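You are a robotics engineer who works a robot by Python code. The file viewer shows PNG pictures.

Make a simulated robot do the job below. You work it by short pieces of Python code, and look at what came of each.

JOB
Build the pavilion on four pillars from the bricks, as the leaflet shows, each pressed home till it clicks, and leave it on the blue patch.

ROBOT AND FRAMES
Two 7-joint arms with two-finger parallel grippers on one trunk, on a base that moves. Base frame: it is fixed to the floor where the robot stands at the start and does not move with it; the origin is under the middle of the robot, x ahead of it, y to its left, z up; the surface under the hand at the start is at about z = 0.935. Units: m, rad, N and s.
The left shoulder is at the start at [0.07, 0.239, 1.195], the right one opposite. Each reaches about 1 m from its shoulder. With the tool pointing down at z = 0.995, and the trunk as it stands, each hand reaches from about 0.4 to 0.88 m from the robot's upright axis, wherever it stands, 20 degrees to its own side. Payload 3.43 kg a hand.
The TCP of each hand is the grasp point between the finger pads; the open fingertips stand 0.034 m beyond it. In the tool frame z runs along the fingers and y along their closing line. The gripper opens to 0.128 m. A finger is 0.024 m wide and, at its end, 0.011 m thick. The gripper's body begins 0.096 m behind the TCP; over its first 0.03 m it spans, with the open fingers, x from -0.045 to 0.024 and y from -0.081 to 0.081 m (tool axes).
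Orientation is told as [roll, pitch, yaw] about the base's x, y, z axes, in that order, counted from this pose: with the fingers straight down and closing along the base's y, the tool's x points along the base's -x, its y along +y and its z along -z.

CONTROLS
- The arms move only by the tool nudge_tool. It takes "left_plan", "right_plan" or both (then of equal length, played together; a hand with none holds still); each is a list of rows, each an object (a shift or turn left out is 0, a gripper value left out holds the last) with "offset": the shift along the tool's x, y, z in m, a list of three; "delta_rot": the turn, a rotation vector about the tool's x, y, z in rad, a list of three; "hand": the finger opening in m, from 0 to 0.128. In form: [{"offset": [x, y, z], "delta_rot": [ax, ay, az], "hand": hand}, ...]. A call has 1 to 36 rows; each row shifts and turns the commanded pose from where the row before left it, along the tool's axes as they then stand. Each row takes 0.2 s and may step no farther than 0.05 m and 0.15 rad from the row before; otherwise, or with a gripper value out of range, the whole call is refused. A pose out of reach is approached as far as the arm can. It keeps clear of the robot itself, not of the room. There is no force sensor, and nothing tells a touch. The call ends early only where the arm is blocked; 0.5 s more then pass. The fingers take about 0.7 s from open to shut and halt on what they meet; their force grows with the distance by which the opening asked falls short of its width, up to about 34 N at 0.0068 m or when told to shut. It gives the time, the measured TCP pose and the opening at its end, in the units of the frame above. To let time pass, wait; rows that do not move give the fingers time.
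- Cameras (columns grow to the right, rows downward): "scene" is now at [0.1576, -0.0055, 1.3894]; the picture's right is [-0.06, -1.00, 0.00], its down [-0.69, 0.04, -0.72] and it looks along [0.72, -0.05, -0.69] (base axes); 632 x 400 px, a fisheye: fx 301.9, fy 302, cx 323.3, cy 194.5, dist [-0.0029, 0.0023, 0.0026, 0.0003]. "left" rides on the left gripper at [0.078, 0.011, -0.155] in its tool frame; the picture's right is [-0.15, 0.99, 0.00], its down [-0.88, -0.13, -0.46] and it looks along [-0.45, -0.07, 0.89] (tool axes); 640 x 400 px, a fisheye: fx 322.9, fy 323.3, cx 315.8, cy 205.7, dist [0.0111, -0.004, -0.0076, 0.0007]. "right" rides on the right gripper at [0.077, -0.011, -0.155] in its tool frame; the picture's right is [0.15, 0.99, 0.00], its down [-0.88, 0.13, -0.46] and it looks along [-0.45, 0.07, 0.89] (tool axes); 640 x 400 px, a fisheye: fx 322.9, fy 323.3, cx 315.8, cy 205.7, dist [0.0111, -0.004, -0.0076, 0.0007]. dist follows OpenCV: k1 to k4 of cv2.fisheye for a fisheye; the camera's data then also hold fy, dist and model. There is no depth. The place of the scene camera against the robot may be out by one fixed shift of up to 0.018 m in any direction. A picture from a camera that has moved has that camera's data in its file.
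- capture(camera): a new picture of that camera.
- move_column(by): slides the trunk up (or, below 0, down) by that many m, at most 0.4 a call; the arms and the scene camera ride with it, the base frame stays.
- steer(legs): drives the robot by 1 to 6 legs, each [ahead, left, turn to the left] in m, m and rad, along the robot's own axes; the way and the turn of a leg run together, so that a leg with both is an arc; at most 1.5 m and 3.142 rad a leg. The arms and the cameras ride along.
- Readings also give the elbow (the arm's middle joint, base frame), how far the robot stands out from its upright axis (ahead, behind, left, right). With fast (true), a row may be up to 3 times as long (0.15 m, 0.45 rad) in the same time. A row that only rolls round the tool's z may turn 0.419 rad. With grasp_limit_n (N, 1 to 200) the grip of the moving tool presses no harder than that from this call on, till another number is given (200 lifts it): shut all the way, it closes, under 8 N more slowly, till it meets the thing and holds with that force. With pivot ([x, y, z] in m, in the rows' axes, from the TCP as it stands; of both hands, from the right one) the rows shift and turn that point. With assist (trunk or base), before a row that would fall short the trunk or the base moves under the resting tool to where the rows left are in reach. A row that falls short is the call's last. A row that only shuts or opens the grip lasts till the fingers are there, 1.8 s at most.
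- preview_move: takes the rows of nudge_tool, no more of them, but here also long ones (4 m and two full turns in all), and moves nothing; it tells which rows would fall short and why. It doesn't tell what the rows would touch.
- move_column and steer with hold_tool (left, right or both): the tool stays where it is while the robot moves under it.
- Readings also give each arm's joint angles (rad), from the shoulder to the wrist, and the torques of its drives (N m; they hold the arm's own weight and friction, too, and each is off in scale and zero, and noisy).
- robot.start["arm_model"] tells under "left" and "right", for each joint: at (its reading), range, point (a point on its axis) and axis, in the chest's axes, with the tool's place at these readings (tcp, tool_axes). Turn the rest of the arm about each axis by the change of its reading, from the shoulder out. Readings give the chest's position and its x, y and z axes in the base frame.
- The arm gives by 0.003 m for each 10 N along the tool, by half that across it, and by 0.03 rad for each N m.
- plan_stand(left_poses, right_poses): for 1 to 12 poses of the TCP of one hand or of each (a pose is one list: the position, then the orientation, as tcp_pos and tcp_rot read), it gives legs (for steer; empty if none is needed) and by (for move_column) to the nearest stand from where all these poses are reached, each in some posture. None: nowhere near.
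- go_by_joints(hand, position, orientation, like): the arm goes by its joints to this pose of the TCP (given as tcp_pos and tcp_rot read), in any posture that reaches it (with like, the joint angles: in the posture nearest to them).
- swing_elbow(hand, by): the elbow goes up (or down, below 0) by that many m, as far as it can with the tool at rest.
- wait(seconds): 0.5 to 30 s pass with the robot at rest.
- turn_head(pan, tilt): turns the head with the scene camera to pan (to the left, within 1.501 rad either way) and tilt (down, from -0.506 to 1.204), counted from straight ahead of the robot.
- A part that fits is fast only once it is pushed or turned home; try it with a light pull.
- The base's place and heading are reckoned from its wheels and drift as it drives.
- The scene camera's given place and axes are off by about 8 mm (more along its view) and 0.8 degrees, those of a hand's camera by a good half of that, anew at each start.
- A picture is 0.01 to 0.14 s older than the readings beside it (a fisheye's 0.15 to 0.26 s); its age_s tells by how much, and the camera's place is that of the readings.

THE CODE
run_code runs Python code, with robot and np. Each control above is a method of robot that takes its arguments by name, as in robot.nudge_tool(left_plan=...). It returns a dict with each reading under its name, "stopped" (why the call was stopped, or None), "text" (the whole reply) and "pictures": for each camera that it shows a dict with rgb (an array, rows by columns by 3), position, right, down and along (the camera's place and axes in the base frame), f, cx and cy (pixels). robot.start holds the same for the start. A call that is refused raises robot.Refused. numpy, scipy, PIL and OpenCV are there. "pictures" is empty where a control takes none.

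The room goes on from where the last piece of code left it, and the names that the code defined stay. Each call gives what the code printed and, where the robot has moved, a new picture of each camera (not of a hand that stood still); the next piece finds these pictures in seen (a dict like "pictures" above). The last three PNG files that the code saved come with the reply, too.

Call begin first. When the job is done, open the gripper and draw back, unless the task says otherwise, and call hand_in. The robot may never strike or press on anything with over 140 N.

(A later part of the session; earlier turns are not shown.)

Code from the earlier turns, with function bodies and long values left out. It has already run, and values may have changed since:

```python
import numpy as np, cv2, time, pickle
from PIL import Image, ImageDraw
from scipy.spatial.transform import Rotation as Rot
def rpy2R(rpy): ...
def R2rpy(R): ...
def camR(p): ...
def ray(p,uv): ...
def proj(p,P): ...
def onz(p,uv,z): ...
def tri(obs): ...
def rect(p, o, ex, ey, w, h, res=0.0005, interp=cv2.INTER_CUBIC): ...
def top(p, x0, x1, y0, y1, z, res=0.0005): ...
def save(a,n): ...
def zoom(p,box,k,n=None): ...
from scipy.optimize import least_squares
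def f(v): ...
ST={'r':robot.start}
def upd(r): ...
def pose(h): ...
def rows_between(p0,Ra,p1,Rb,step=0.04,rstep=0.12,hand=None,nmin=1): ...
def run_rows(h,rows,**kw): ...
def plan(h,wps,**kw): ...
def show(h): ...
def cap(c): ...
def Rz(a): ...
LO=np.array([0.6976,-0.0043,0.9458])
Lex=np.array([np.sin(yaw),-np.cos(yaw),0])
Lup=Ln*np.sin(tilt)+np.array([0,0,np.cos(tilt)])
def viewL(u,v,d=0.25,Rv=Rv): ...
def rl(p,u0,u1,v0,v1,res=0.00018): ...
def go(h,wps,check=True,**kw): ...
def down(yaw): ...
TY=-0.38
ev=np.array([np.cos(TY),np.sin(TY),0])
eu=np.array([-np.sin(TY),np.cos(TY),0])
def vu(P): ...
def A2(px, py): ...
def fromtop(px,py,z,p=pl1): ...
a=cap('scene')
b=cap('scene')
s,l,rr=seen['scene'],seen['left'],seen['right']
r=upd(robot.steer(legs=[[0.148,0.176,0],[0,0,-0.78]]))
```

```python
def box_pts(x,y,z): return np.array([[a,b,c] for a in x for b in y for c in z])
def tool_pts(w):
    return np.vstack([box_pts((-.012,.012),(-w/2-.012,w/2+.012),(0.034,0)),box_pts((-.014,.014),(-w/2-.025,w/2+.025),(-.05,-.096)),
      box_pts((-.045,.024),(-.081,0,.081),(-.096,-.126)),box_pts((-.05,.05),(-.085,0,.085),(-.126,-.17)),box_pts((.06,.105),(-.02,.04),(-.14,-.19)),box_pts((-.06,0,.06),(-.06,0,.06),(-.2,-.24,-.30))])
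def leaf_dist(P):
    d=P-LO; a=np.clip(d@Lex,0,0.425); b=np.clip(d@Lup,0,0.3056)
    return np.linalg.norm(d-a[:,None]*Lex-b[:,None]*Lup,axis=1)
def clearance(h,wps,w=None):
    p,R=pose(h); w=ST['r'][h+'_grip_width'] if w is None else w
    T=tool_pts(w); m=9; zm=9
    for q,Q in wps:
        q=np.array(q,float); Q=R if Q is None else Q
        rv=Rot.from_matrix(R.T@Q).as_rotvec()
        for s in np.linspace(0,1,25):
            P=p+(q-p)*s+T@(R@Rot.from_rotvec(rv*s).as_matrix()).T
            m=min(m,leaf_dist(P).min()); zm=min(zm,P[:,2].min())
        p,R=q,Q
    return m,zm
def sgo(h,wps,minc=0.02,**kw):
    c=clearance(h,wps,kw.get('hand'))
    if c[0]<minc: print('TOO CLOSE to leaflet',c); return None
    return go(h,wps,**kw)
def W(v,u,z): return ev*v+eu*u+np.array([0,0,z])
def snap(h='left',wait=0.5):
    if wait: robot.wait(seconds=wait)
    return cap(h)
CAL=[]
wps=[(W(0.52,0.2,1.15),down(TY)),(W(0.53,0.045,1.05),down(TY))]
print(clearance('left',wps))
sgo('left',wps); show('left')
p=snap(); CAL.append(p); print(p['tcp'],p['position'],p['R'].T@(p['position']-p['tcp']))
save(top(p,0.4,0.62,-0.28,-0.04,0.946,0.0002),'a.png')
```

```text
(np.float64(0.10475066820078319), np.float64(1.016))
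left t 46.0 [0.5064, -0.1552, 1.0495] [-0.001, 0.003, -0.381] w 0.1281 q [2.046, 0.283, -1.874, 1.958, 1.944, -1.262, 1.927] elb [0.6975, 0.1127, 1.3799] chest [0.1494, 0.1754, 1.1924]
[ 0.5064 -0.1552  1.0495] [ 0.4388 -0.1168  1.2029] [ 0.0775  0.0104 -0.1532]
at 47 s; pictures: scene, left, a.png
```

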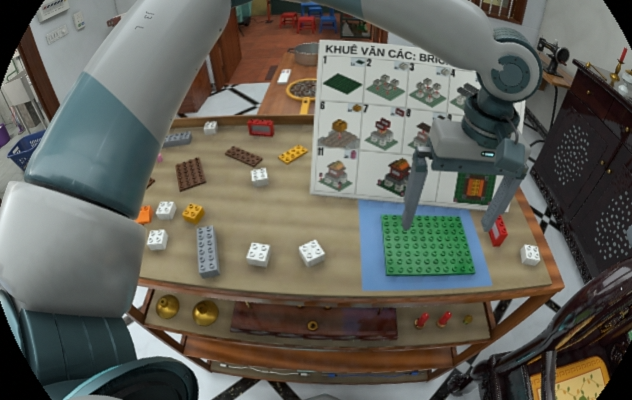

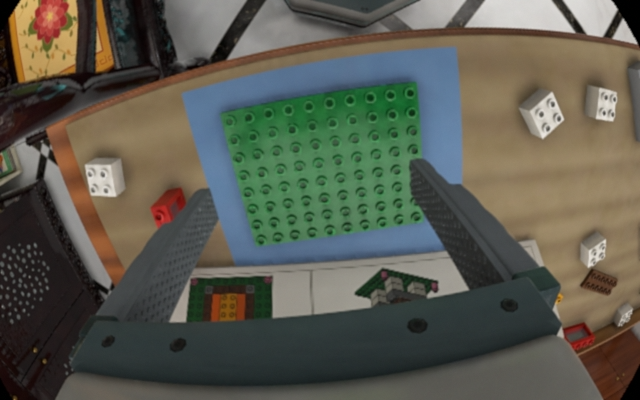

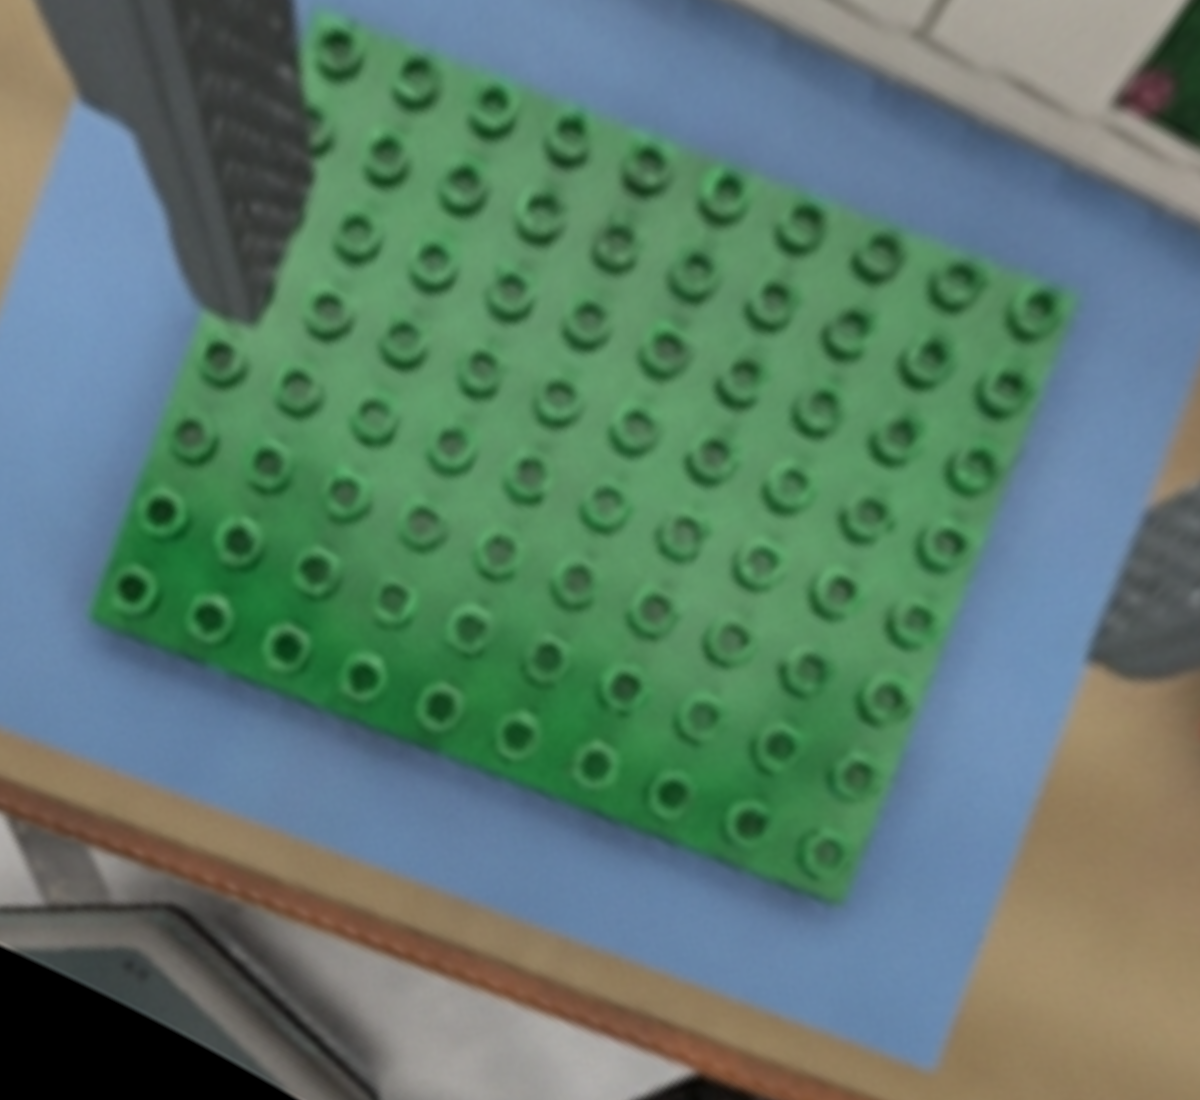

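```python
poses=[(0.53,0.045,1.01,[0,0,TY]),(0.50,0.07,1.03,[0,0,TY+0.45]),(0.55,0.03,1.03,[0,0,TY-0.5]),(0.53,0.045,1.03,[0,0,TY-1.05]),
(0.53,0.045,1.02,[0,0,TY-1.57]),(0.52,0.02,1.10,[0,0,TY-1.57]),(0.52,0.045,1.04,[0,0.3,TY-1.57]),(0.52,0.045,1.04,[0,-0.3,TY-1.57]),(0.52,0.045,1.05,[0.3,0,TY-0.8]),(0.51,0.045,1.05,[-0.25,0,TY]),(0.52,0.045,1.05,[0.25,0,TY]),(0.52,0.045,1.04,[0,-0.3,TY]),(0.53,0.045,1.14,[0,0,TY])]
for v,u,z,rpy in poses:
    wps=[(W(v,u,z),rpy2R(rpy))]
    c=clearance('left',wps)
    if sgo('left',wps,minc=0.025) is None: continue
    p=snap(wait=0.8); p['q']=ST['r']['left_joint angles']; p['chest']=ST['r']['chest position']; CAL.append(p)
    Rc=camR(p)
    print(np.round(c,3),p['tcp']-W(v,u,z),p['R'].T@(p['position']-p['tcp']),Rot.from_matrix(p['R'].T@Rc).as_rotvec(),p['q'])
pickle.dump(CAL,open('cal.pkl','wb'))
save(np.vstack([np.hstack([CAL[min(i*4+j,len(CAL)-1)]['rgb'][::2,::2] for j in range(4)]) for i in range(4)]),'a.png')
```

```text
[0.087 0.976] [-0.0017 -0.0002  0.0009] [ 0.0764  0.0123 -0.1549] [-0.3526 -0.4053  1.6825] [1.991, 0.278, -1.915, 1.981, 1.869, -1.218, 1.958]
[0.088 0.977] [ 0.0036 -0.0004  0.0005] [ 0.0771  0.0106 -0.1541] [-0.3483 -0.4046  1.6801] [2.089, 0.297, -1.944, 2.093, 1.916, -1.169, 2.464]
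[0.057 0.996] [-0.0005  0.0003 -0.0008] [ 0.0765  0.0117 -0.1554] [-0.3513 -0.4056  1.6793] [1.948, 0.281, -1.833, 1.883, 1.88, -1.325, 1.395]
[0.051 0.995] [ 0.0008  0.0012 -0.0017] [ 0.0762  0.0115 -0.1549] [-0.3517 -0.4018  1.6809] [1.922, 0.311, -1.777, 1.972, 1.841, -1.356, 0.929]
[0.039 0.986] [ 0.001  -0.0006  0.0021] [ 0.0768  0.0117 -0.154 ] [-0.3504 -0.4086  1.6812] [1.866, 0.316, -1.738, 1.976, 1.794, -1.391, 0.429]
[0.039 0.988] [-0.0001 -0.0021 -0.0014] [ 0.0782  0.0109 -0.1537] [-0.3484 -0.4064  1.682 ] [1.967, 0.253, -1.653, 1.868, 1.941, -1.485, 0.394]
[0.058 1.004] [-0.0017  0.0001  0.0007] [ 0.0777  0.0107 -0.1542] [-0.3503 -0.4038  1.6827] [1.923, 0.143, -1.785, 1.798, 1.997, -1.62, 0.375]
[0.058 1.004] [ 0.0015  0.0009 -0.0008] [ 0.0763  0.011  -0.155 ] [-0.3506 -0.4044  1.682 ] [1.847, 0.475, -1.676, 2.166, 1.637, -1.187, 0.51]
[0.057 0.995] [0.     0.0003 0.    ] [ 0.0762  0.0124 -0.1554] [-0.3506 -0.4064  1.6834] [2.028, 0.131, -1.827, 1.944, 1.854, -1.532, 1.288]
[0.086 0.995] [-0.0011 -0.0012  0.001 ] [ 0.0767  0.0132 -0.1545] [-0.3494 -0.4032  1.6845] [1.981, 0.421, -1.784, 2.152, 1.738, -1.115, 2.08]
[0.106 0.998] [ 0.0009  0.0015 -0.0004] [ 0.0777  0.0123 -0.1555] [-0.3494 -0.4063  1.6822] [2.016, 0.154, -1.868, 1.822, 2.047, -1.503, 1.904]
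[0.103 0.997] [-0.0012 -0.0007  0.0002] [ 0.0759  0.013  -0.1537] [-0.3485 -0.4046  1.6809] [2.112, 0.178, -1.909, 2.122, 1.674, -1.299, 2.239]
[0.104 1.004] [-0.0009 -0.0001 -0.0038] [ 0.0762  0.0112 -0.1556] [-0.3517 -0.405   1.6807] [2.121, 0.309, -1.749, 1.874, 2.072, -1.424, 1.861]
at 78 s; pictures: scene, left, a.png
```

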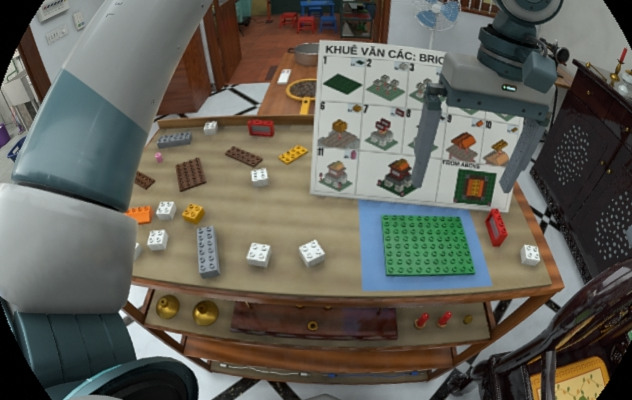

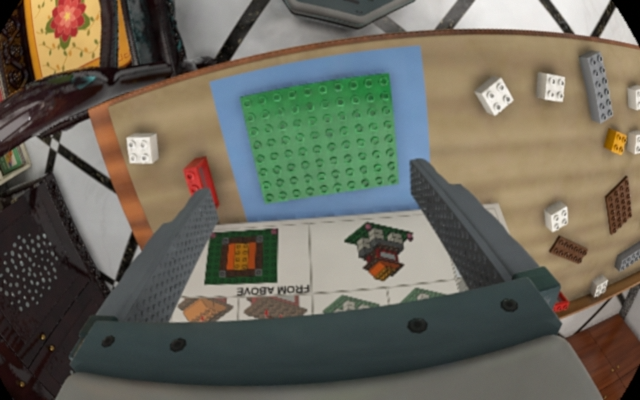

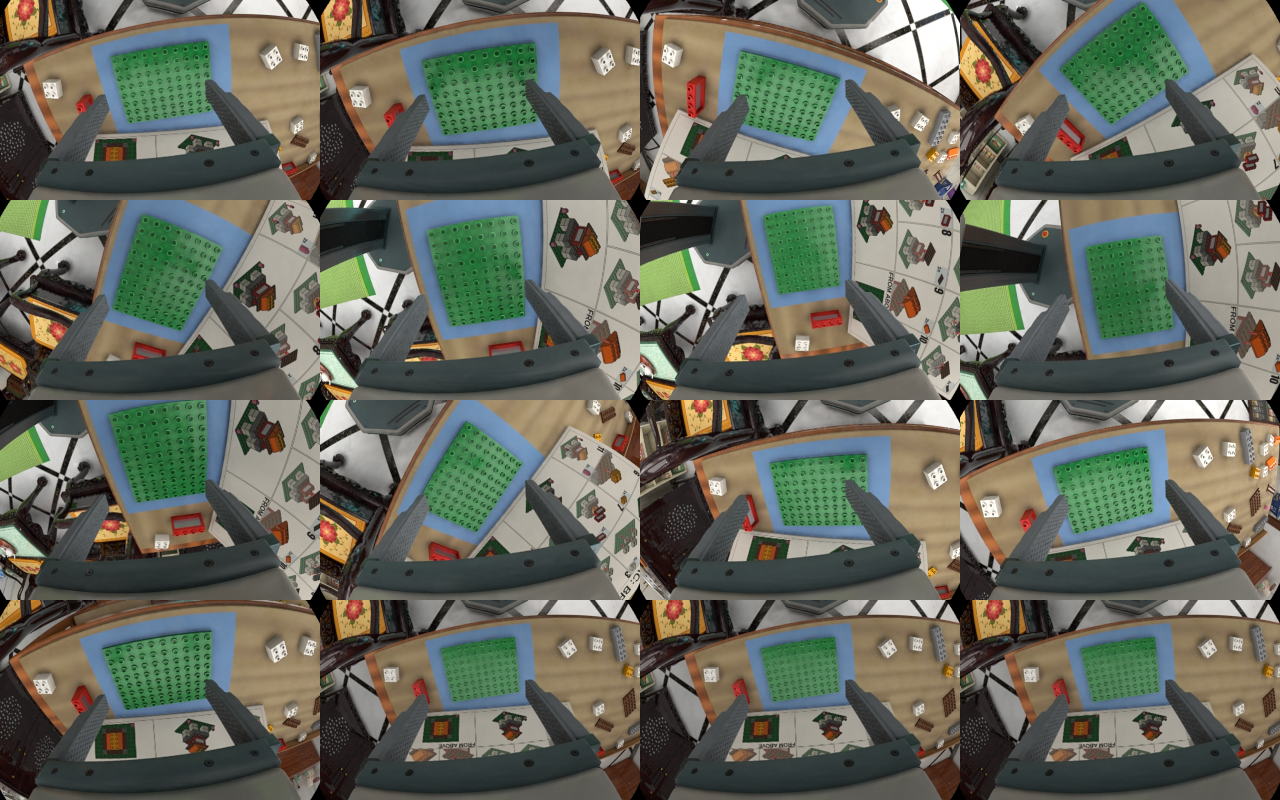

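```python
from scipy import ndimage as ndi
PITCH=0.016
def plate_grid(nx=10,ny=8,pitch=PITCH):
    return np.array([[(j-(ny-1)/2)*pitch,-(i-(nx-1)/2)*pitch,0] for j in range(ny) for i in range(nx)])  # local x = v, local y = u
def withpose(p,pos,Rc):
    q=dict(p); q['position']=np.array(pos); q['right'],q['down'],q['along']=Rc.T; return q
RES=0.0002
yy,xx=np.mgrid[-26:27,-26:27]*RES; rr_=np.hypot(xx,yy)
TPL=ndi.gaussian_filter(np.where(rr_<0.0027,-1.,np.where(rr_<0.0047,0.5,0.)),2.5).astype(np.float32)
def detect(p,P,srch=0.004,ch=1):
    out=[]
    m=srch+26*RES
    for X in P:
        a=rect(p,X+np.array([m,m,0]),[0,-1,0],[-1,0,0],2*m+RES,2*m+RES,RES).astype(np.float32)
        g=a[...,ch] if ch is not None else a.mean(2)
        c=cv2.matchTemplate(g,TPL,cv2.TM_CCOEFF_NORMED)
        i,j=np.unravel_index(c.argmax(),c.shape)
        if i in(0,c.shape[0]-1) or j in (0,c.shape[1]-1): out.append((np.nan,np.nan,0,0)); continue
        di=0.5*(c[i-1,j]-c[i+1,j])/(c[i-1,j]-2*c[i,j]+c[i+1,j]); dj=0.5*(c[i,j-1]-c[i,j+1])/(c[i,j-1]-2*c[i,j]+c[i,j+1])
        Q=X+np.array([srch-(i+di)*RES,srch-(j+dj)*RES,0])
        pa=a[i:i+53,j:j+53]; green=((pa[...,1]-pa[...,0])[(rr_>0.0035)&(rr_<0.005)]>20).mean()
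        out.append((*proj(p,Q),c[i,j],green))
    return np.array(out)
def pnp(p,P,uv):
    R_=camR(p)
    def f(v): return (proj(withpose(p,p['position']+v[:3],R_@Rot.from_rotvec(v[3:]).as_matrix()),P)-uv).ravel()
    r=least_squares(f,np.zeros(6),loss='soft_l1',f_scale=0.3,x_scale=[1e-3]*3+[4e-3]*3)
    return withpose(p,p['position']+r.x[:3],R_@Rot.from_rotvec(r.x[3:]).as_matrix()),r.fun.reshape(-1,2)
# first guess from the top view
c1=np.array([0.62-589*0.0002,-0.04-133*0.0002]); c2=np.array([0.62-313*0.0002,-0.04-1036*0.0002]); c3=np.array([0.62-855*0.0002,-0.04-827*0.0002])
pc=np.array([*(c1+c2)/2,0.946]); d=c1-c3; pyaw=np.arctan2(d[1],d[0])-np.pi/2; print(pc,pyaw,np.linalg.norm(d)/9)
G=plate_grid(); PW=pc+G@Rz(pyaw).T
DET=[]
for p in CAL:
    q=p
    for it,s in enumerate((0.007,0.003,0.002)):
        D=detect(q,PW,s); ok=(D[:,2]>0.45)&(D[:,3]>0.95)
        q,res=pnp(q,PW[ok],D[ok,:2])
    DET.append((q,ok,D)); print(ok.sum(),np.median(D[ok,2]).round(2),np.sqrt((res**2).mean()).round(3),(q['position']-p['position'])*1000,Rot.from_matrix(camR(p).T@camR(q)).as_rotvec())
```

```text
[ 0.5298 -0.1569  0.946 ] -0.36601463804686496 0.016516239670079456
77 0.75 0.214 [ 5.8435 -6.3854 -8.8772] [0.0202 0.0086 0.0053]
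74 0.79 0.219 [  4.5996  -5.4935 -10.7049] [0.014  0.0069 0.0031]
72 0.78 0.164 [  1.9594  -6.3383 -10.6036] [0.009  0.0103 0.0059]
79 0.82 0.175 [  8.5109  -5.1936 -10.1843] [0.0216 0.0029 0.0028]
31 0.88 0.6 [-46.9134  13.3518 -13.2422] [-0.0441  0.1636  0.0792]
70 0.87 0.204 [ -3.6639  -0.8679 -10.4528] [0.0108 0.0033 0.0007]
70 0.8 0.219 [ 3.7479 -5.8639 -9.4384] [ 0.0103 -0.0209 -0.0105]
67 0.84 0.201 [ 0.5503 -3.5177 -9.435 ] [ 0.0093 -0.0131  0.0002]
39 0.79 0.891 [  5.0239  26.6136 -21.9704] [-0.1287  0.0344  0.0087]
77 0.77 0.188 [  5.0322  -3.9227 -10.499 ] [0.0098 0.0104 0.0048]
69 0.78 0.165 [  3.7944  -5.7703 -10.8039] [0.0133 0.0071 0.0042]
78 0.78 0.195 [ 4.3879 -7.8181 -9.6208] [0.0169 0.0116 0.0058]
77 0.81 0.137 [  2.5037  -5.3052 -11.1374] [0.0076 0.0082 0.0068]
76 0.67 0.353 [  8.0325  -6.6828 -12.4288] [0.0239 0.0078 0.0044]
at 78 s; pictures: none, as the robot has not moved
```

```python
def corr(p,he):
    R_=camR(p); return withpose(p,p['position']+R_@he[:3],R_@Rot.from_rotvec(he[3:6]).as_matrix())
def plateW(x,pitch=PITCH): return x[:3]+plate_grid(pitch=pitch)@Rot.from_euler('xyz',x[3:6]).as_matrix().T
def joint(idx,fixp=None):
    def f(v):
        P=plateW(v[6:12],v[12] if fixp is None else fixp)
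        return np.concatenate([(proj(corr(CAL[k],v[:6]),P[DET[k][1]])-DET[k][2][DET[k][1],:2]).ravel() for k in idx])
    r=least_squares(f,np.r_[np.zeros(6),pc+[0,0,0.01],0,0,pyaw,PITCH],x_scale=[1e-3]*3+[4e-3]*3+[1e-3]*3+[4e-3]*3+[1e-4]); return r
r=joint([k for k in range(14) if k not in (4,8)]); print(r.x,np.sqrt((r.fun**2).mean()))
HE=r.x[:6]; PW=plateW(r.x[6:12],r.x[12])
DET=[]
for p in CAL:
    q=corr(p,HE)
    for it,s in enumerate((0.004,0.002)):
        D=detect(q,PW,s); ok=(D[:,2]>0.6)&(D[:,3]>0.95)
        q,res=pnp(q,PW[ok],D[ok,:2])
    DET.append((q,ok,D))
for fixp in (None,0.016):
    r=joint(range(14),fixp); print(r.x,r.x[12]*1000,np.sqrt((r.fun**2).mean()))
HE=r.x[:6]; PW=plateW(r.x[6:12]); PLX=r.x[6:12]
for k,p in enumerate(CAL):
    q=corr(p,HE); ok=DET[k][1]; D=DET[k][2]
    X=onz(q,D[ok,:2],PLX[2]); e=(X-PW[ok])[:,:2]
    q2,res=pnp(q,PW[ok],D[ok,:2])
    print(k,ok.sum(),'mean xy err mm',e.mean(0)*1000,'dz',round((q2['position']-q['position'])[2]*1000,2),'rot',Rot.from_matrix(camR(q).T@camR(q2)).as_rotvec(),np.sqrt((res**2).mean()).round(2))
```

```text
[-0.001   0.003   0.0069  0.0152 -0.0065  0.0313  0.5272 -0.1573  0.9542 -0.0065  0.0045 -0.3976  0.0158] 2.3721446914898334
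[-0.0007  0.0077  0.0052  0.0217 -0.0159  0.0427  0.5264 -0.1587  0.9621 -0.0041  0.0061 -0.4118  0.0155] 15.479499527611067 1.8276746662933665
[-0.0006  0.0063 -0.0001  0.015  -0.0149  0.0411  0.5273 -0.1588  0.9597 -0.0038  0.0056 -0.4097  0.016 ] 16.0 1.8798206153669692
0 77 mean xy err mm [-0.4044 -0.1661] dz 2.27 rot [ 0.0102 -0.0004  0.0011] 0.22
1 74 mean xy err mm [0.222 0.124] dz 0.45 rot [ 0.004  -0.0021 -0.001 ] 0.22
2 71 mean xy err mm [2.5477 1.2133] dz 0.72 rot [0.0006 0.0037 0.0028] 0.17
3 78 mean xy err mm [-4.5272 -0.8028] dz 0.69 rot [ 0.0086 -0.0077 -0.0021] 0.18
4 1 mean xy err mm [2.2837 3.7972] dz 0.73 rot [-0.0064 -0.0045  0.0014] 0.0
5 70 mean xy err mm [ 0.7793 -0.2793] dz -0.02 rot [-0.0091 -0.0064 -0.004 ] 0.21
6 66 mean xy err mm [1.4872 0.1625] dz 1.27 rot [-0.0081 -0.0292 -0.0138] 0.2
7 66 mean xy err mm [-1.1015  0.2336] dz 3.01 rot [-0.0082 -0.0108  0.0015] 0.21
8 70 mean xy err mm [ 1.4707 -1.2547] dz -2.08 rot [-0.0118 -0.0136 -0.0103] 0.16
9 1 mean xy err mm [-1.7566 -3.2913] dz 0.11 rot [ 0.006   0.0042 -0.0004] 0.0
10 68 mean xy err mm [ 2.2778 -0.6175] dz 0.0 rot [ 0.0137 -0.0028 -0.0034] 0.17
11 76 mean xy err mm [-2.3188  0.4357] dz 2.27 rot [-0.0037  0.0047  0.0027] 0.2
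12 77 mean xy err mm [0.6436 1.1302] dz -1.22 rot [-0.0047 -0.0106 -0.006 ] 0.14
13 53 mean xy err mm [-0.2197 -1.1147] dz -0.64 rot [ 0.0184 -0.0027 -0.0004] 0.32
at 78 s; pictures: none, as the robot has not moved
```

```python
def coarse(p,x,S=0.024):
    # correlate in the plate's own frame, return the shift (world)
    Rp=Rz(x[5]); res=0.0004; m=0.11
    a=rect(p,x[:3]+Rp@np.array([m,m,0]),-Rp[:,1],-Rp[:,0],2*m,2*m,res).astype(np.float32)
    t=cv2.resize(TPL,(27,27),interpolation=cv2.INTER_AREA)
    c=cv2.matchTemplate(np.pad(a[...,1],13,mode='edge'),t,cv2.TM_CCOEFF_NORMED)
    gm=ndi.gaussian_filter(((a[...,1]-a[...,0]>20)&(a[...,1]-a[...,2]>15)).astype(float),4)
    c=ndi.maximum_filter(np.clip(c,0,1)*gm,5); c=ndi.gaussian_filter(c,1.5)
    ij=np.round((m-G[:,:2])/res).astype(int); n=int(S/res); sc_=np.zeros((2*n+1,2*n+1))
    for i,j in ij: sc_+=c[i-n:i+n+1,j-n:j+n+1]
    i,j=np.unravel_index(sc_.argmax(),sc_.shape)
    return Rp@np.array([-(i-n)*res,-(j-n)*res,0]),sc_.max()
x0=np.r_[0.526,-0.152,0.955,0,0,-0.368]
DET=[]; PW=plateW(x0)
for p in CAL:
    sh,sco=coarse(p,x0)
    q=withpose(p,p['position']-sh,camR(p))
    for it,s in enumerate((0.004,0.002)):
        D=detect(q,PW,s); ok=(D[:,2]>0.6)&(D[:,3]>0.95)
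        q,res=pnp(q,PW[ok],D[ok,:2])
    DET.append((q,ok,D)); print(sh*1000,round(sco),ok.sum(),np.sqrt((res**2).mean()).round(2))
for fixp in (None,0.016):
    r=joint(range(14),fixp); print(r.x,r.x[12]*1000,np.sqrt((r.fun**2).mean()))
HE=r.x[:6]; PW=plateW(r.x[6:12]); PLX=r.x[6:12]
for k,p in enumerate(CAL):
    q=corr(p,HE); ok=DET[k][1]; D=DET[k][2]
    X=onz(q,D[ok,:2],PLX[2]); e=(X-PW[ok])[:,:2]
    q2,res=pnp(q,PW[ok],D[ok,:2])
    print(k,ok.sum(),'mean xy err mm',e.mean(0)*1000,'dz',round((q2['position']-q['position'])[2]*1000,2),'rot',Rot.from_matrix(camR(q).T@camR(q2)).as_rotvec(),np.sqrt((res**2).mean()).round(2))
```

```text
[ 1.6052 -3.6198  0.    ] 57 77 0.21
[ 2.2663 -3.0173  0.    ] 56 74 0.22
[ 5.2251 -2.0146  0.    ] 52 71 0.16
[-2.3878 -5.0812  0.    ] 61 79 0.18
[-5.8322 -2.8957  0.    ] 64 79 0.22
[-9.7937 -0.9396  0.    ] 64 80 0.21
[-10.2524   0.0946   0.    ] 61 76 0.21
[-10.1085   0.4678   0.    ] 61 76 0.23
[-10.2254  -2.0593   0.    ] 62 80 0.16
[-3.1343 -4.7934  0.    ] 58 75 0.19
[ 3.3859 -3.449   0.    ] 50 69 0.16
[ 2.0369 -2.5002  0.    ] 58 77 0.2
[ 3.3859 -3.449   0.    ] 58 77 0.14
[ 2.5225 -5.6883  0.    ] 46 54 0.32
[ 0.0016 -0.0028 -0.0022  0.012   0.0082  0.0078  0.5233 -0.1481  0.9581  0.0013 -0.0042 -0.3689  0.0159] 15.911923436447907 0.6803020040622608
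[ 0.0017 -0.0031 -0.0031  0.0109  0.0081  0.0078  0.5235 -0.1481  0.9577  0.0011 -0.0043 -0.369   0.016 ] 16.0 0.6837502082849389
0 77 mean xy err mm [-0.4663 -0.0674] dz 1.11 rot [0.0053 0.0009 0.0009] 0.21
1 74 mean xy err mm [0.026  0.0319] dz -0.72 rot [-0.0009 -0.0009 -0.0012] 0.22
2 71 mean xy err mm [-0.2256 -1.0304] dz -0.68 rot [-0.0062  0.0009  0.0006] 0.16
3 79 mean xy err mm [-0.2288 -0.7105] dz -0.01 rot [ 0.008  -0.0034 -0.0007] 0.18
4 79 mean xy err mm [0.8124 0.7269] dz 0.87 rot [-0.0015 -0.0052 -0.0027] 0.22
5 80 mean xy err mm [-0.2262 -0.2196] dz 0.05 rot [ 0.0024 -0.0007 -0.0015] 0.21
6 76 mean xy err mm [0.0551 0.6398] dz 1.14 rot [ 0.0045 -0.0229 -0.0113] 0.21
7 76 mean xy err mm [-0.7234  0.0415] dz -0.15 rot [ 0.0015 -0.0144 -0.0034] 0.23
8 80 mean xy err mm [-0.1232 -0.1202] dz 0.74 rot [ 0.0012 -0.0015  0.0009] 0.16
9 75 mean xy err mm [ 1.1113 -0.56  ] dz -1.16 rot [-0.0036  0.0051  0.0008] 0.19
10 69 mean xy err mm [0.7267 0.6937] dz -0.24 rot [-0.0007 -0.0013  0.0007] 0.16
11 77 mean xy err mm [-0.1399  0.4815] dz -0.23 rot [0.0015 0.0044 0.0005] 0.2
12 77 mean xy err mm [-0.2989  0.7375] dz -0.14 rot [-0.0074 -0.0005  0.0022] 0.14
13 54 mean xy err mm [ 0.3364 -0.8309] dz -1.88 rot [ 0.0106 -0.0033 -0.0011] 0.32
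at 78 s; pictures: none, as the robot has not moved
```

```python
def fromtool(p,tcp,R,hx): return withpose(p,tcp+R@hx[:3],R@Rot.from_rotvec(hx[3:6]).as_matrix())
hx0=np.r_[np.mean([p['R'].T@(p['position']-p['tcp']) for p in CAL],0),np.mean([Rot.from_matrix(p['R'].T@camR(p)).as_rotvec() for p in CAL],0)]
print('given mount',hx0)
def f(v):
    P=plateW(v[6:12])
    return np.concatenate([(proj(fromtool(CAL[k],CAL[k]['tcp'],CAL[k]['R'],v[:6]),P[DET[k][1]])-DET[k][2][DET[k][1],:2]).ravel() for k in range(14)])
r=least_squares(f,np.r_[hx0,PLX]); print('from tcp readings',r.x,np.sqrt((r.fun**2).mean()))
Rg=Rot.from_rotvec(hx0[3:]).as_matrix()
HX=np.r_[hx0[:3]+Rg@HE[:3],Rot.from_matrix(Rg@Rot.from_rotvec(HE[3:]).as_matrix()).as_rotvec()]; print('from cam readings',HX)
for k,p in enumerate(CAL):
    q=fromtool(p,p['tcp'],p['R'],r.x[:6]); ok=DET[k][1]; D=DET[k][2]
    X=onz(q,D[ok,:2],r.x[8]); e=(X-plateW(r.x[6:12])[ok])[:,:2]
    print(k,e.mean(0)*1000)
# views rectified on trial table heights
Q=[pnp(corr(p,HE),PW[DET[k][1]],DET[k][2][DET[k][1],:2])[0] for k,p in enumerate(CAL)]
Rp=Rz(PLX[5])
def ptop(q,z,m=0.12,res=0.0004,c=None,Rp=Rp):
    c=PLX[:3] if c is None else c
    return rect(q,np.r_[c[:2],z]+Rp@np.array([m,m,0]),-Rp[:,1],-Rp[:,0],2*m,2*m,res)
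def edge_pos(q,z):
    a=ptop(q,z,0.13,0.0002).astype(float); b=a[...,2]-a[...,0]
    out=[]
    for prof in (b[950:1050,:200].mean(0),b[950:1050,-200:].mean(0),b[-250:,500:800].mean(1)):
        g=np.abs(ndi.gaussian_filter1d(prof,3,order=1)); out.append(g.argmax()*0.2)
    return out
for z in (0.940,0.945,0.950):
    print(z,[np.round(edge_pos(Q[k],z),1).tolist() for k in (0,1,5,7,11,12)])
```

```text
given mount [ 0.0768  0.0116 -0.1546 -0.3504 -0.4052  1.6817]
from tcp readings [ 0.0782  0.0153 -0.1561 -0.3383 -0.3877  1.6895  0.5234 -0.1485  0.957  -0.0009  0.0042 -0.3695] 0.7489185433786952
from cam readings [ 0.0807  0.0139 -0.1559 -0.3511 -0.389   1.689 ]
0 [0.4749 0.9007]
1 [-0.6067 -0.2817]
2 [0.986  0.3796]
3 [-0.6192 -0.2011]
4 [0.0816 1.1142]
5 [ 0.0468 -0.0065]
6 [ 0.239  -0.5977]
7 [-0.6208 -0.8364]
8 [0.1972 0.1498]
9 [0.1996 0.57  ]
10 [ 0.6329 -1.1781]
11 [0.4293 0.3141]
12 [-0.5077 -0.2663]
13 [-1.6265 -0.4473]
0.94 [[7.4, 22.8, 9.2], [7.2, 23.4, 9.2], [9.2, 25.6, 12.0], [7.8, 23.8, 11.8], [6.4, 22.0, 9.0], [7.2, 23.4, 7.6]]
0.945 [[9.8, 20.6, 9.2], [9.8, 20.8, 9.2], [10.4, 21.8, 10.0], [9.8, 21.4, 10.2], [9.4, 20.6, 9.2], [9.8, 20.8, 9.0]]
0.95 [[12.0, 18.4, 9.4], [12.4, 18.2, 9.2], [11.6, 17.8, 7.8], [11.6, 19.0, 8.6], [12.4, 19.2, 9.6], [12.4, 18.0, 10.4]]
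at 78 s; pictures: none, as the robot has not moved
```

```python
def grip(h,w,**kw):
    return upd(robot.nudge_tool(**{h+'_plan':[{'hand':float(w)}]},**kw))
sgo('left',[(W(0.53,0.165,1.06),down(TY))])
FP=[]
for w in (0.128,0.09,0.06,0.032,0.0):
    grip('left',w); p=snap(); FP.append(p); print(w,p['w'])
def drawpts(a,box,k,segs,col=(255,0,0)):
    im=Image.fromarray(a); d=ImageDraw.Draw(im)
    for s in segs:
        s=(np.array(s)+0.5-np.array(box[:2]))*k
        d.line([tuple(x) for x in s],fill=col,width=1)
    return np.array(im)
def toolcam(p,hx=None): return fromtool(p,np.zeros(3),np.eye(3),HX if hx is None else hx)
ims=[]
for p in (FP[0],FP[2],FP[3],FP[4]):
    q=toolcam(p); w=p['w']; box=(170,120,470,300); k=2.2
    segs=[]
    for s in(-1,1):
        y0=s*w/2; y1=s*(w/2+0.011)
        segs.append(proj(q,np.array([[.012,y0,-.03],[.012,y0,.034],[-.012,y0,.034],[-.012,y0,-.03]])))
        segs.append(proj(q,np.array([[.012,y0,.034],[.012,y1,.034],[.012,y1,0]])))
    ims.append(drawpts(zoom(p,box,k),box,k,segs))
save(np.vstack([np.hstack(ims[:2]),np.hstack(ims[2:])]),'a.png')
```

```text
0.128 0.1281
0.09 0.0899
0.06 0.0602
0.032 0.0319
0.0 0.0002
at 85 s; pictures: scene, left, a.png
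```

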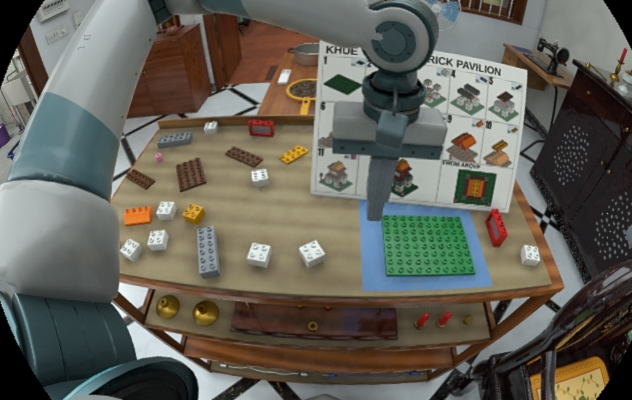

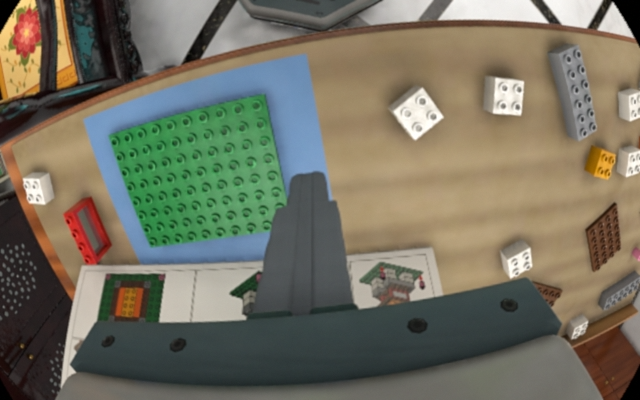

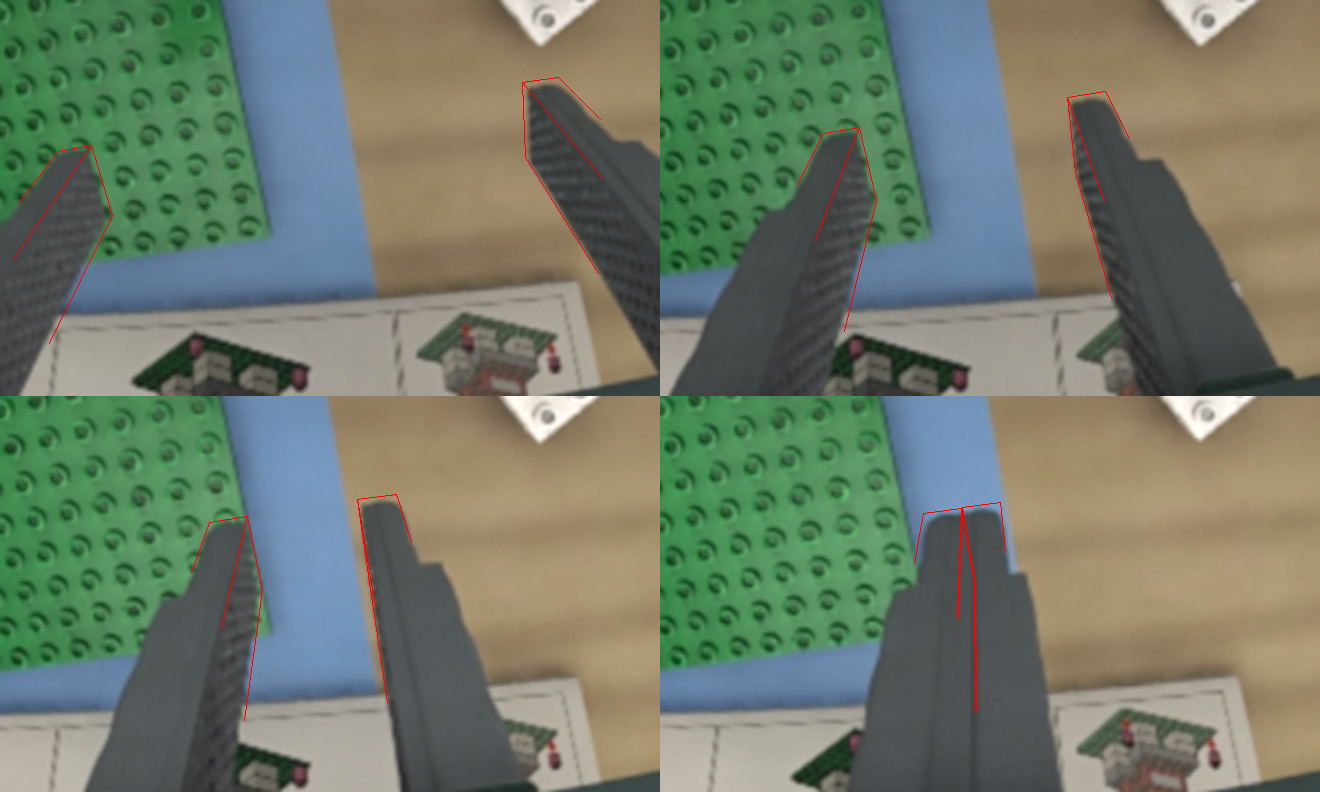

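```python
RHX=Rot.from_rotvec(HX[3:]).as_matrix()
def fix(p):
    q=corr(p,HE); R=camR(q)@RHX.T; q['Rt']=R; q['pt']=q['position']-R@HX[:3]; return q
def shot(wait=0.5): 
    q=fix(snap('left',wait)); q['tq']=np.array(ST['r']['left_joint torques']); q['q']=np.array(ST['r']['left_joint angles']); q['chest']=np.array(ST['r']['chest position']); return q
def P4(x,L): return x[:3]+L@Rz(x[3]).T
def fit_plate(q,x0,search=True,use=None):
    x=np.array(x0,float)
    if search:
        sh,_=coarse(q,np.r_[x[:3],0,0,x[3]],S=0.007); x[:3]+=sh
    for s in (0.003,0.0015):
        D=detect(q,P4(x,G),s); ok=(D[:,2]>0.6)&(D[:,3]>0.95)
        if use is not None: ok&=use
        r=least_squares(lambda v:(proj(q,P4(v,G[ok]))-D[ok,:2]).ravel(),x,loss='soft_l1',f_scale=0.3,x_scale=[1e-3]*3+[1e-2]); x=r.x
    return x,ok.sum(),np.sqrt((r.fun**2).mean())
PL=np.r_[PLX[:3],PLX[5]]
def rel(h,d,dyaw=0,n=1,hand=None,**kw):
    p,R=pose(h); rows=rows_between(p,R,p+np.array(d,float),Rz(dyaw)@R,nmin=n,hand=hand,step=kw.pop('step',0.04))
    return run_rows(h,rows,**kw)
sgo('left',[(W(0.53,0.165,0.992),down(TY))])
cum=0
for i in range(9):
    q=shot(); x,n,e=fit_plate(q,PL)
    print(round(cum*1000,1),'tcp',q['tcp'],'pt',q['pt'],'tip above studtop mm',round((q['pt'][2]-0.034-x[2])*1000,2),(q['pt']-x[:3])[:2]*1000,n,round(e,2),q['tq'],q['chest'][2])
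    if i<8: rel('left',(0,0,-0.002)); cum-=0.002
rel('left',(0,0,0.02)); q=shot(); x,n,e=fit_plate(q,PL); print(round((q['pt'][2]-0.034-x[2])*1000,2),q['tq'])
```

```text
0 tcp [ 0.5543 -0.0432  0.9922] pt [ 0.5537 -0.0435  0.9917] tip above studtop mm 2.66 [ 31.3662 104.8117] 76 0.23 [24.09 -1.32  8.8  -2.86  0.13 -0.07  0.16] 1.1938
-2.0 tcp [ 0.5528 -0.0422  0.9893] pt [ 0.5536 -0.0434  0.9902] tip above studtop mm 0.35 [ 30.146 105.968] 76 0.22 [24.42 -1.56  8.95 -2.53  0.07  0.01  0.26] 1.1938
-4.0 tcp [ 0.5532 -0.0429  0.9874] pt [ 0.5529 -0.0422  0.9872] tip above studtop mm -2.47 [ 29.6895 106.0487] 76 0.25 [23.73 -2.01  8.6  -2.46 -0.07  0.09  0.26] 1.1938
-6.0 tcp [ 0.5528 -0.0425  0.9851] pt [ 0.5512 -0.0419  0.9864] tip above studtop mm -4.56 [ 29.5016 106.1074] 76 0.21 [23.71 -1.89  8.47 -2.49 -0.06  0.11  0.25] 1.1938
-8.0 tcp [ 0.5523 -0.0423  0.9839] pt [ 0.5523 -0.0428  0.9827] tip above studtop mm -6.33 [ 29.1625 106.23  ] 76 0.2 [23.9  -1.97  8.6  -2.25 -0.09  0.05  0.27] 1.1938
-10.0 tcp [ 0.5533 -0.0426  0.9813] pt [ 0.5516 -0.0431  0.9816] tip above studtop mm -8.62 [ 29.4122 106.1298] 76 0.22 [23.97 -1.87  8.72 -2.28 -0.03  0.07  0.25] 1.1938
-12.0 tcp [ 0.5521 -0.0426  0.9799] pt [ 0.5521 -0.0412  0.9795] tip above studtop mm -10.42 [ 29.3288 107.2309] 76 0.2 [23.88 -1.01  8.63 -2.3  -0.08  0.07  0.25] 1.1938
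-14.0 tcp [ 0.5533 -0.0422  0.9778] pt [ 0.5529 -0.0407  0.978 ] tip above studtop mm -11.79 [ 29.7971 107.0477] 76 0.22 [23.49 -1.18  8.69 -2.64  0.01  0.01  0.19] 1.1938
-16.0 tcp [ 0.5533 -0.0422  0.9778] pt [ 0.5527 -0.0431  0.978 ] tip above studtop mm -11.95 [ 30.0478 106.8643] 76 0.21 [21.79 -2.54  7.47 -3.37 -0.48  0.33  0.19] 1.1935
5.71 [24.49 -1.18  9.05 -3.25  0.08 -0.07  0.18]
at 98 s; pictures: scene, left
```

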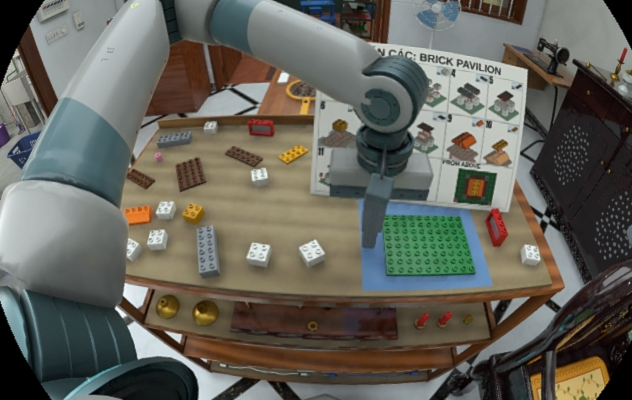

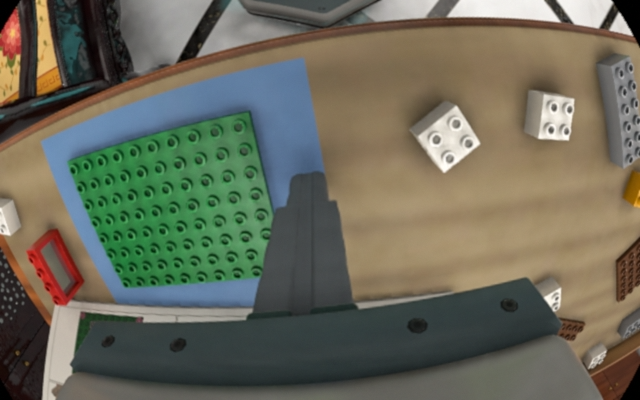

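```python
HX[2]=-0.1550; ZT=0.9447
WD=[]
rel('left',(0,0,0.04),hand=0.07)
c=onz(shot(),(0,0),0)  # refresh
q=fix(FP[0]); c=onz(q,(415,113),ZT+0.022)[0]; print(c,vu(c))
for yaw,z in ((TY,1.03),(TY+0.6,1.03),(TY-0.9,1.03),(TY-1.57,1.04)):
    sgo('left',[(np.r_[c[:2],z],down(yaw))]); WD.append(shot(0.8))
ims=[]
for q in WD:
    u,v=proj(q,c).astype(int); ims.append(zoom(q,(u-45,v-45,u+45,v+45),7))
save(np.vstack([np.hstack(ims[:2]),np.hstack(ims[2:])]),'a.png')
```

```text
[0.5639 0.05   0.9667] [0.5051 0.2555]
at 110 s; pictures: scene, left, a.png
```

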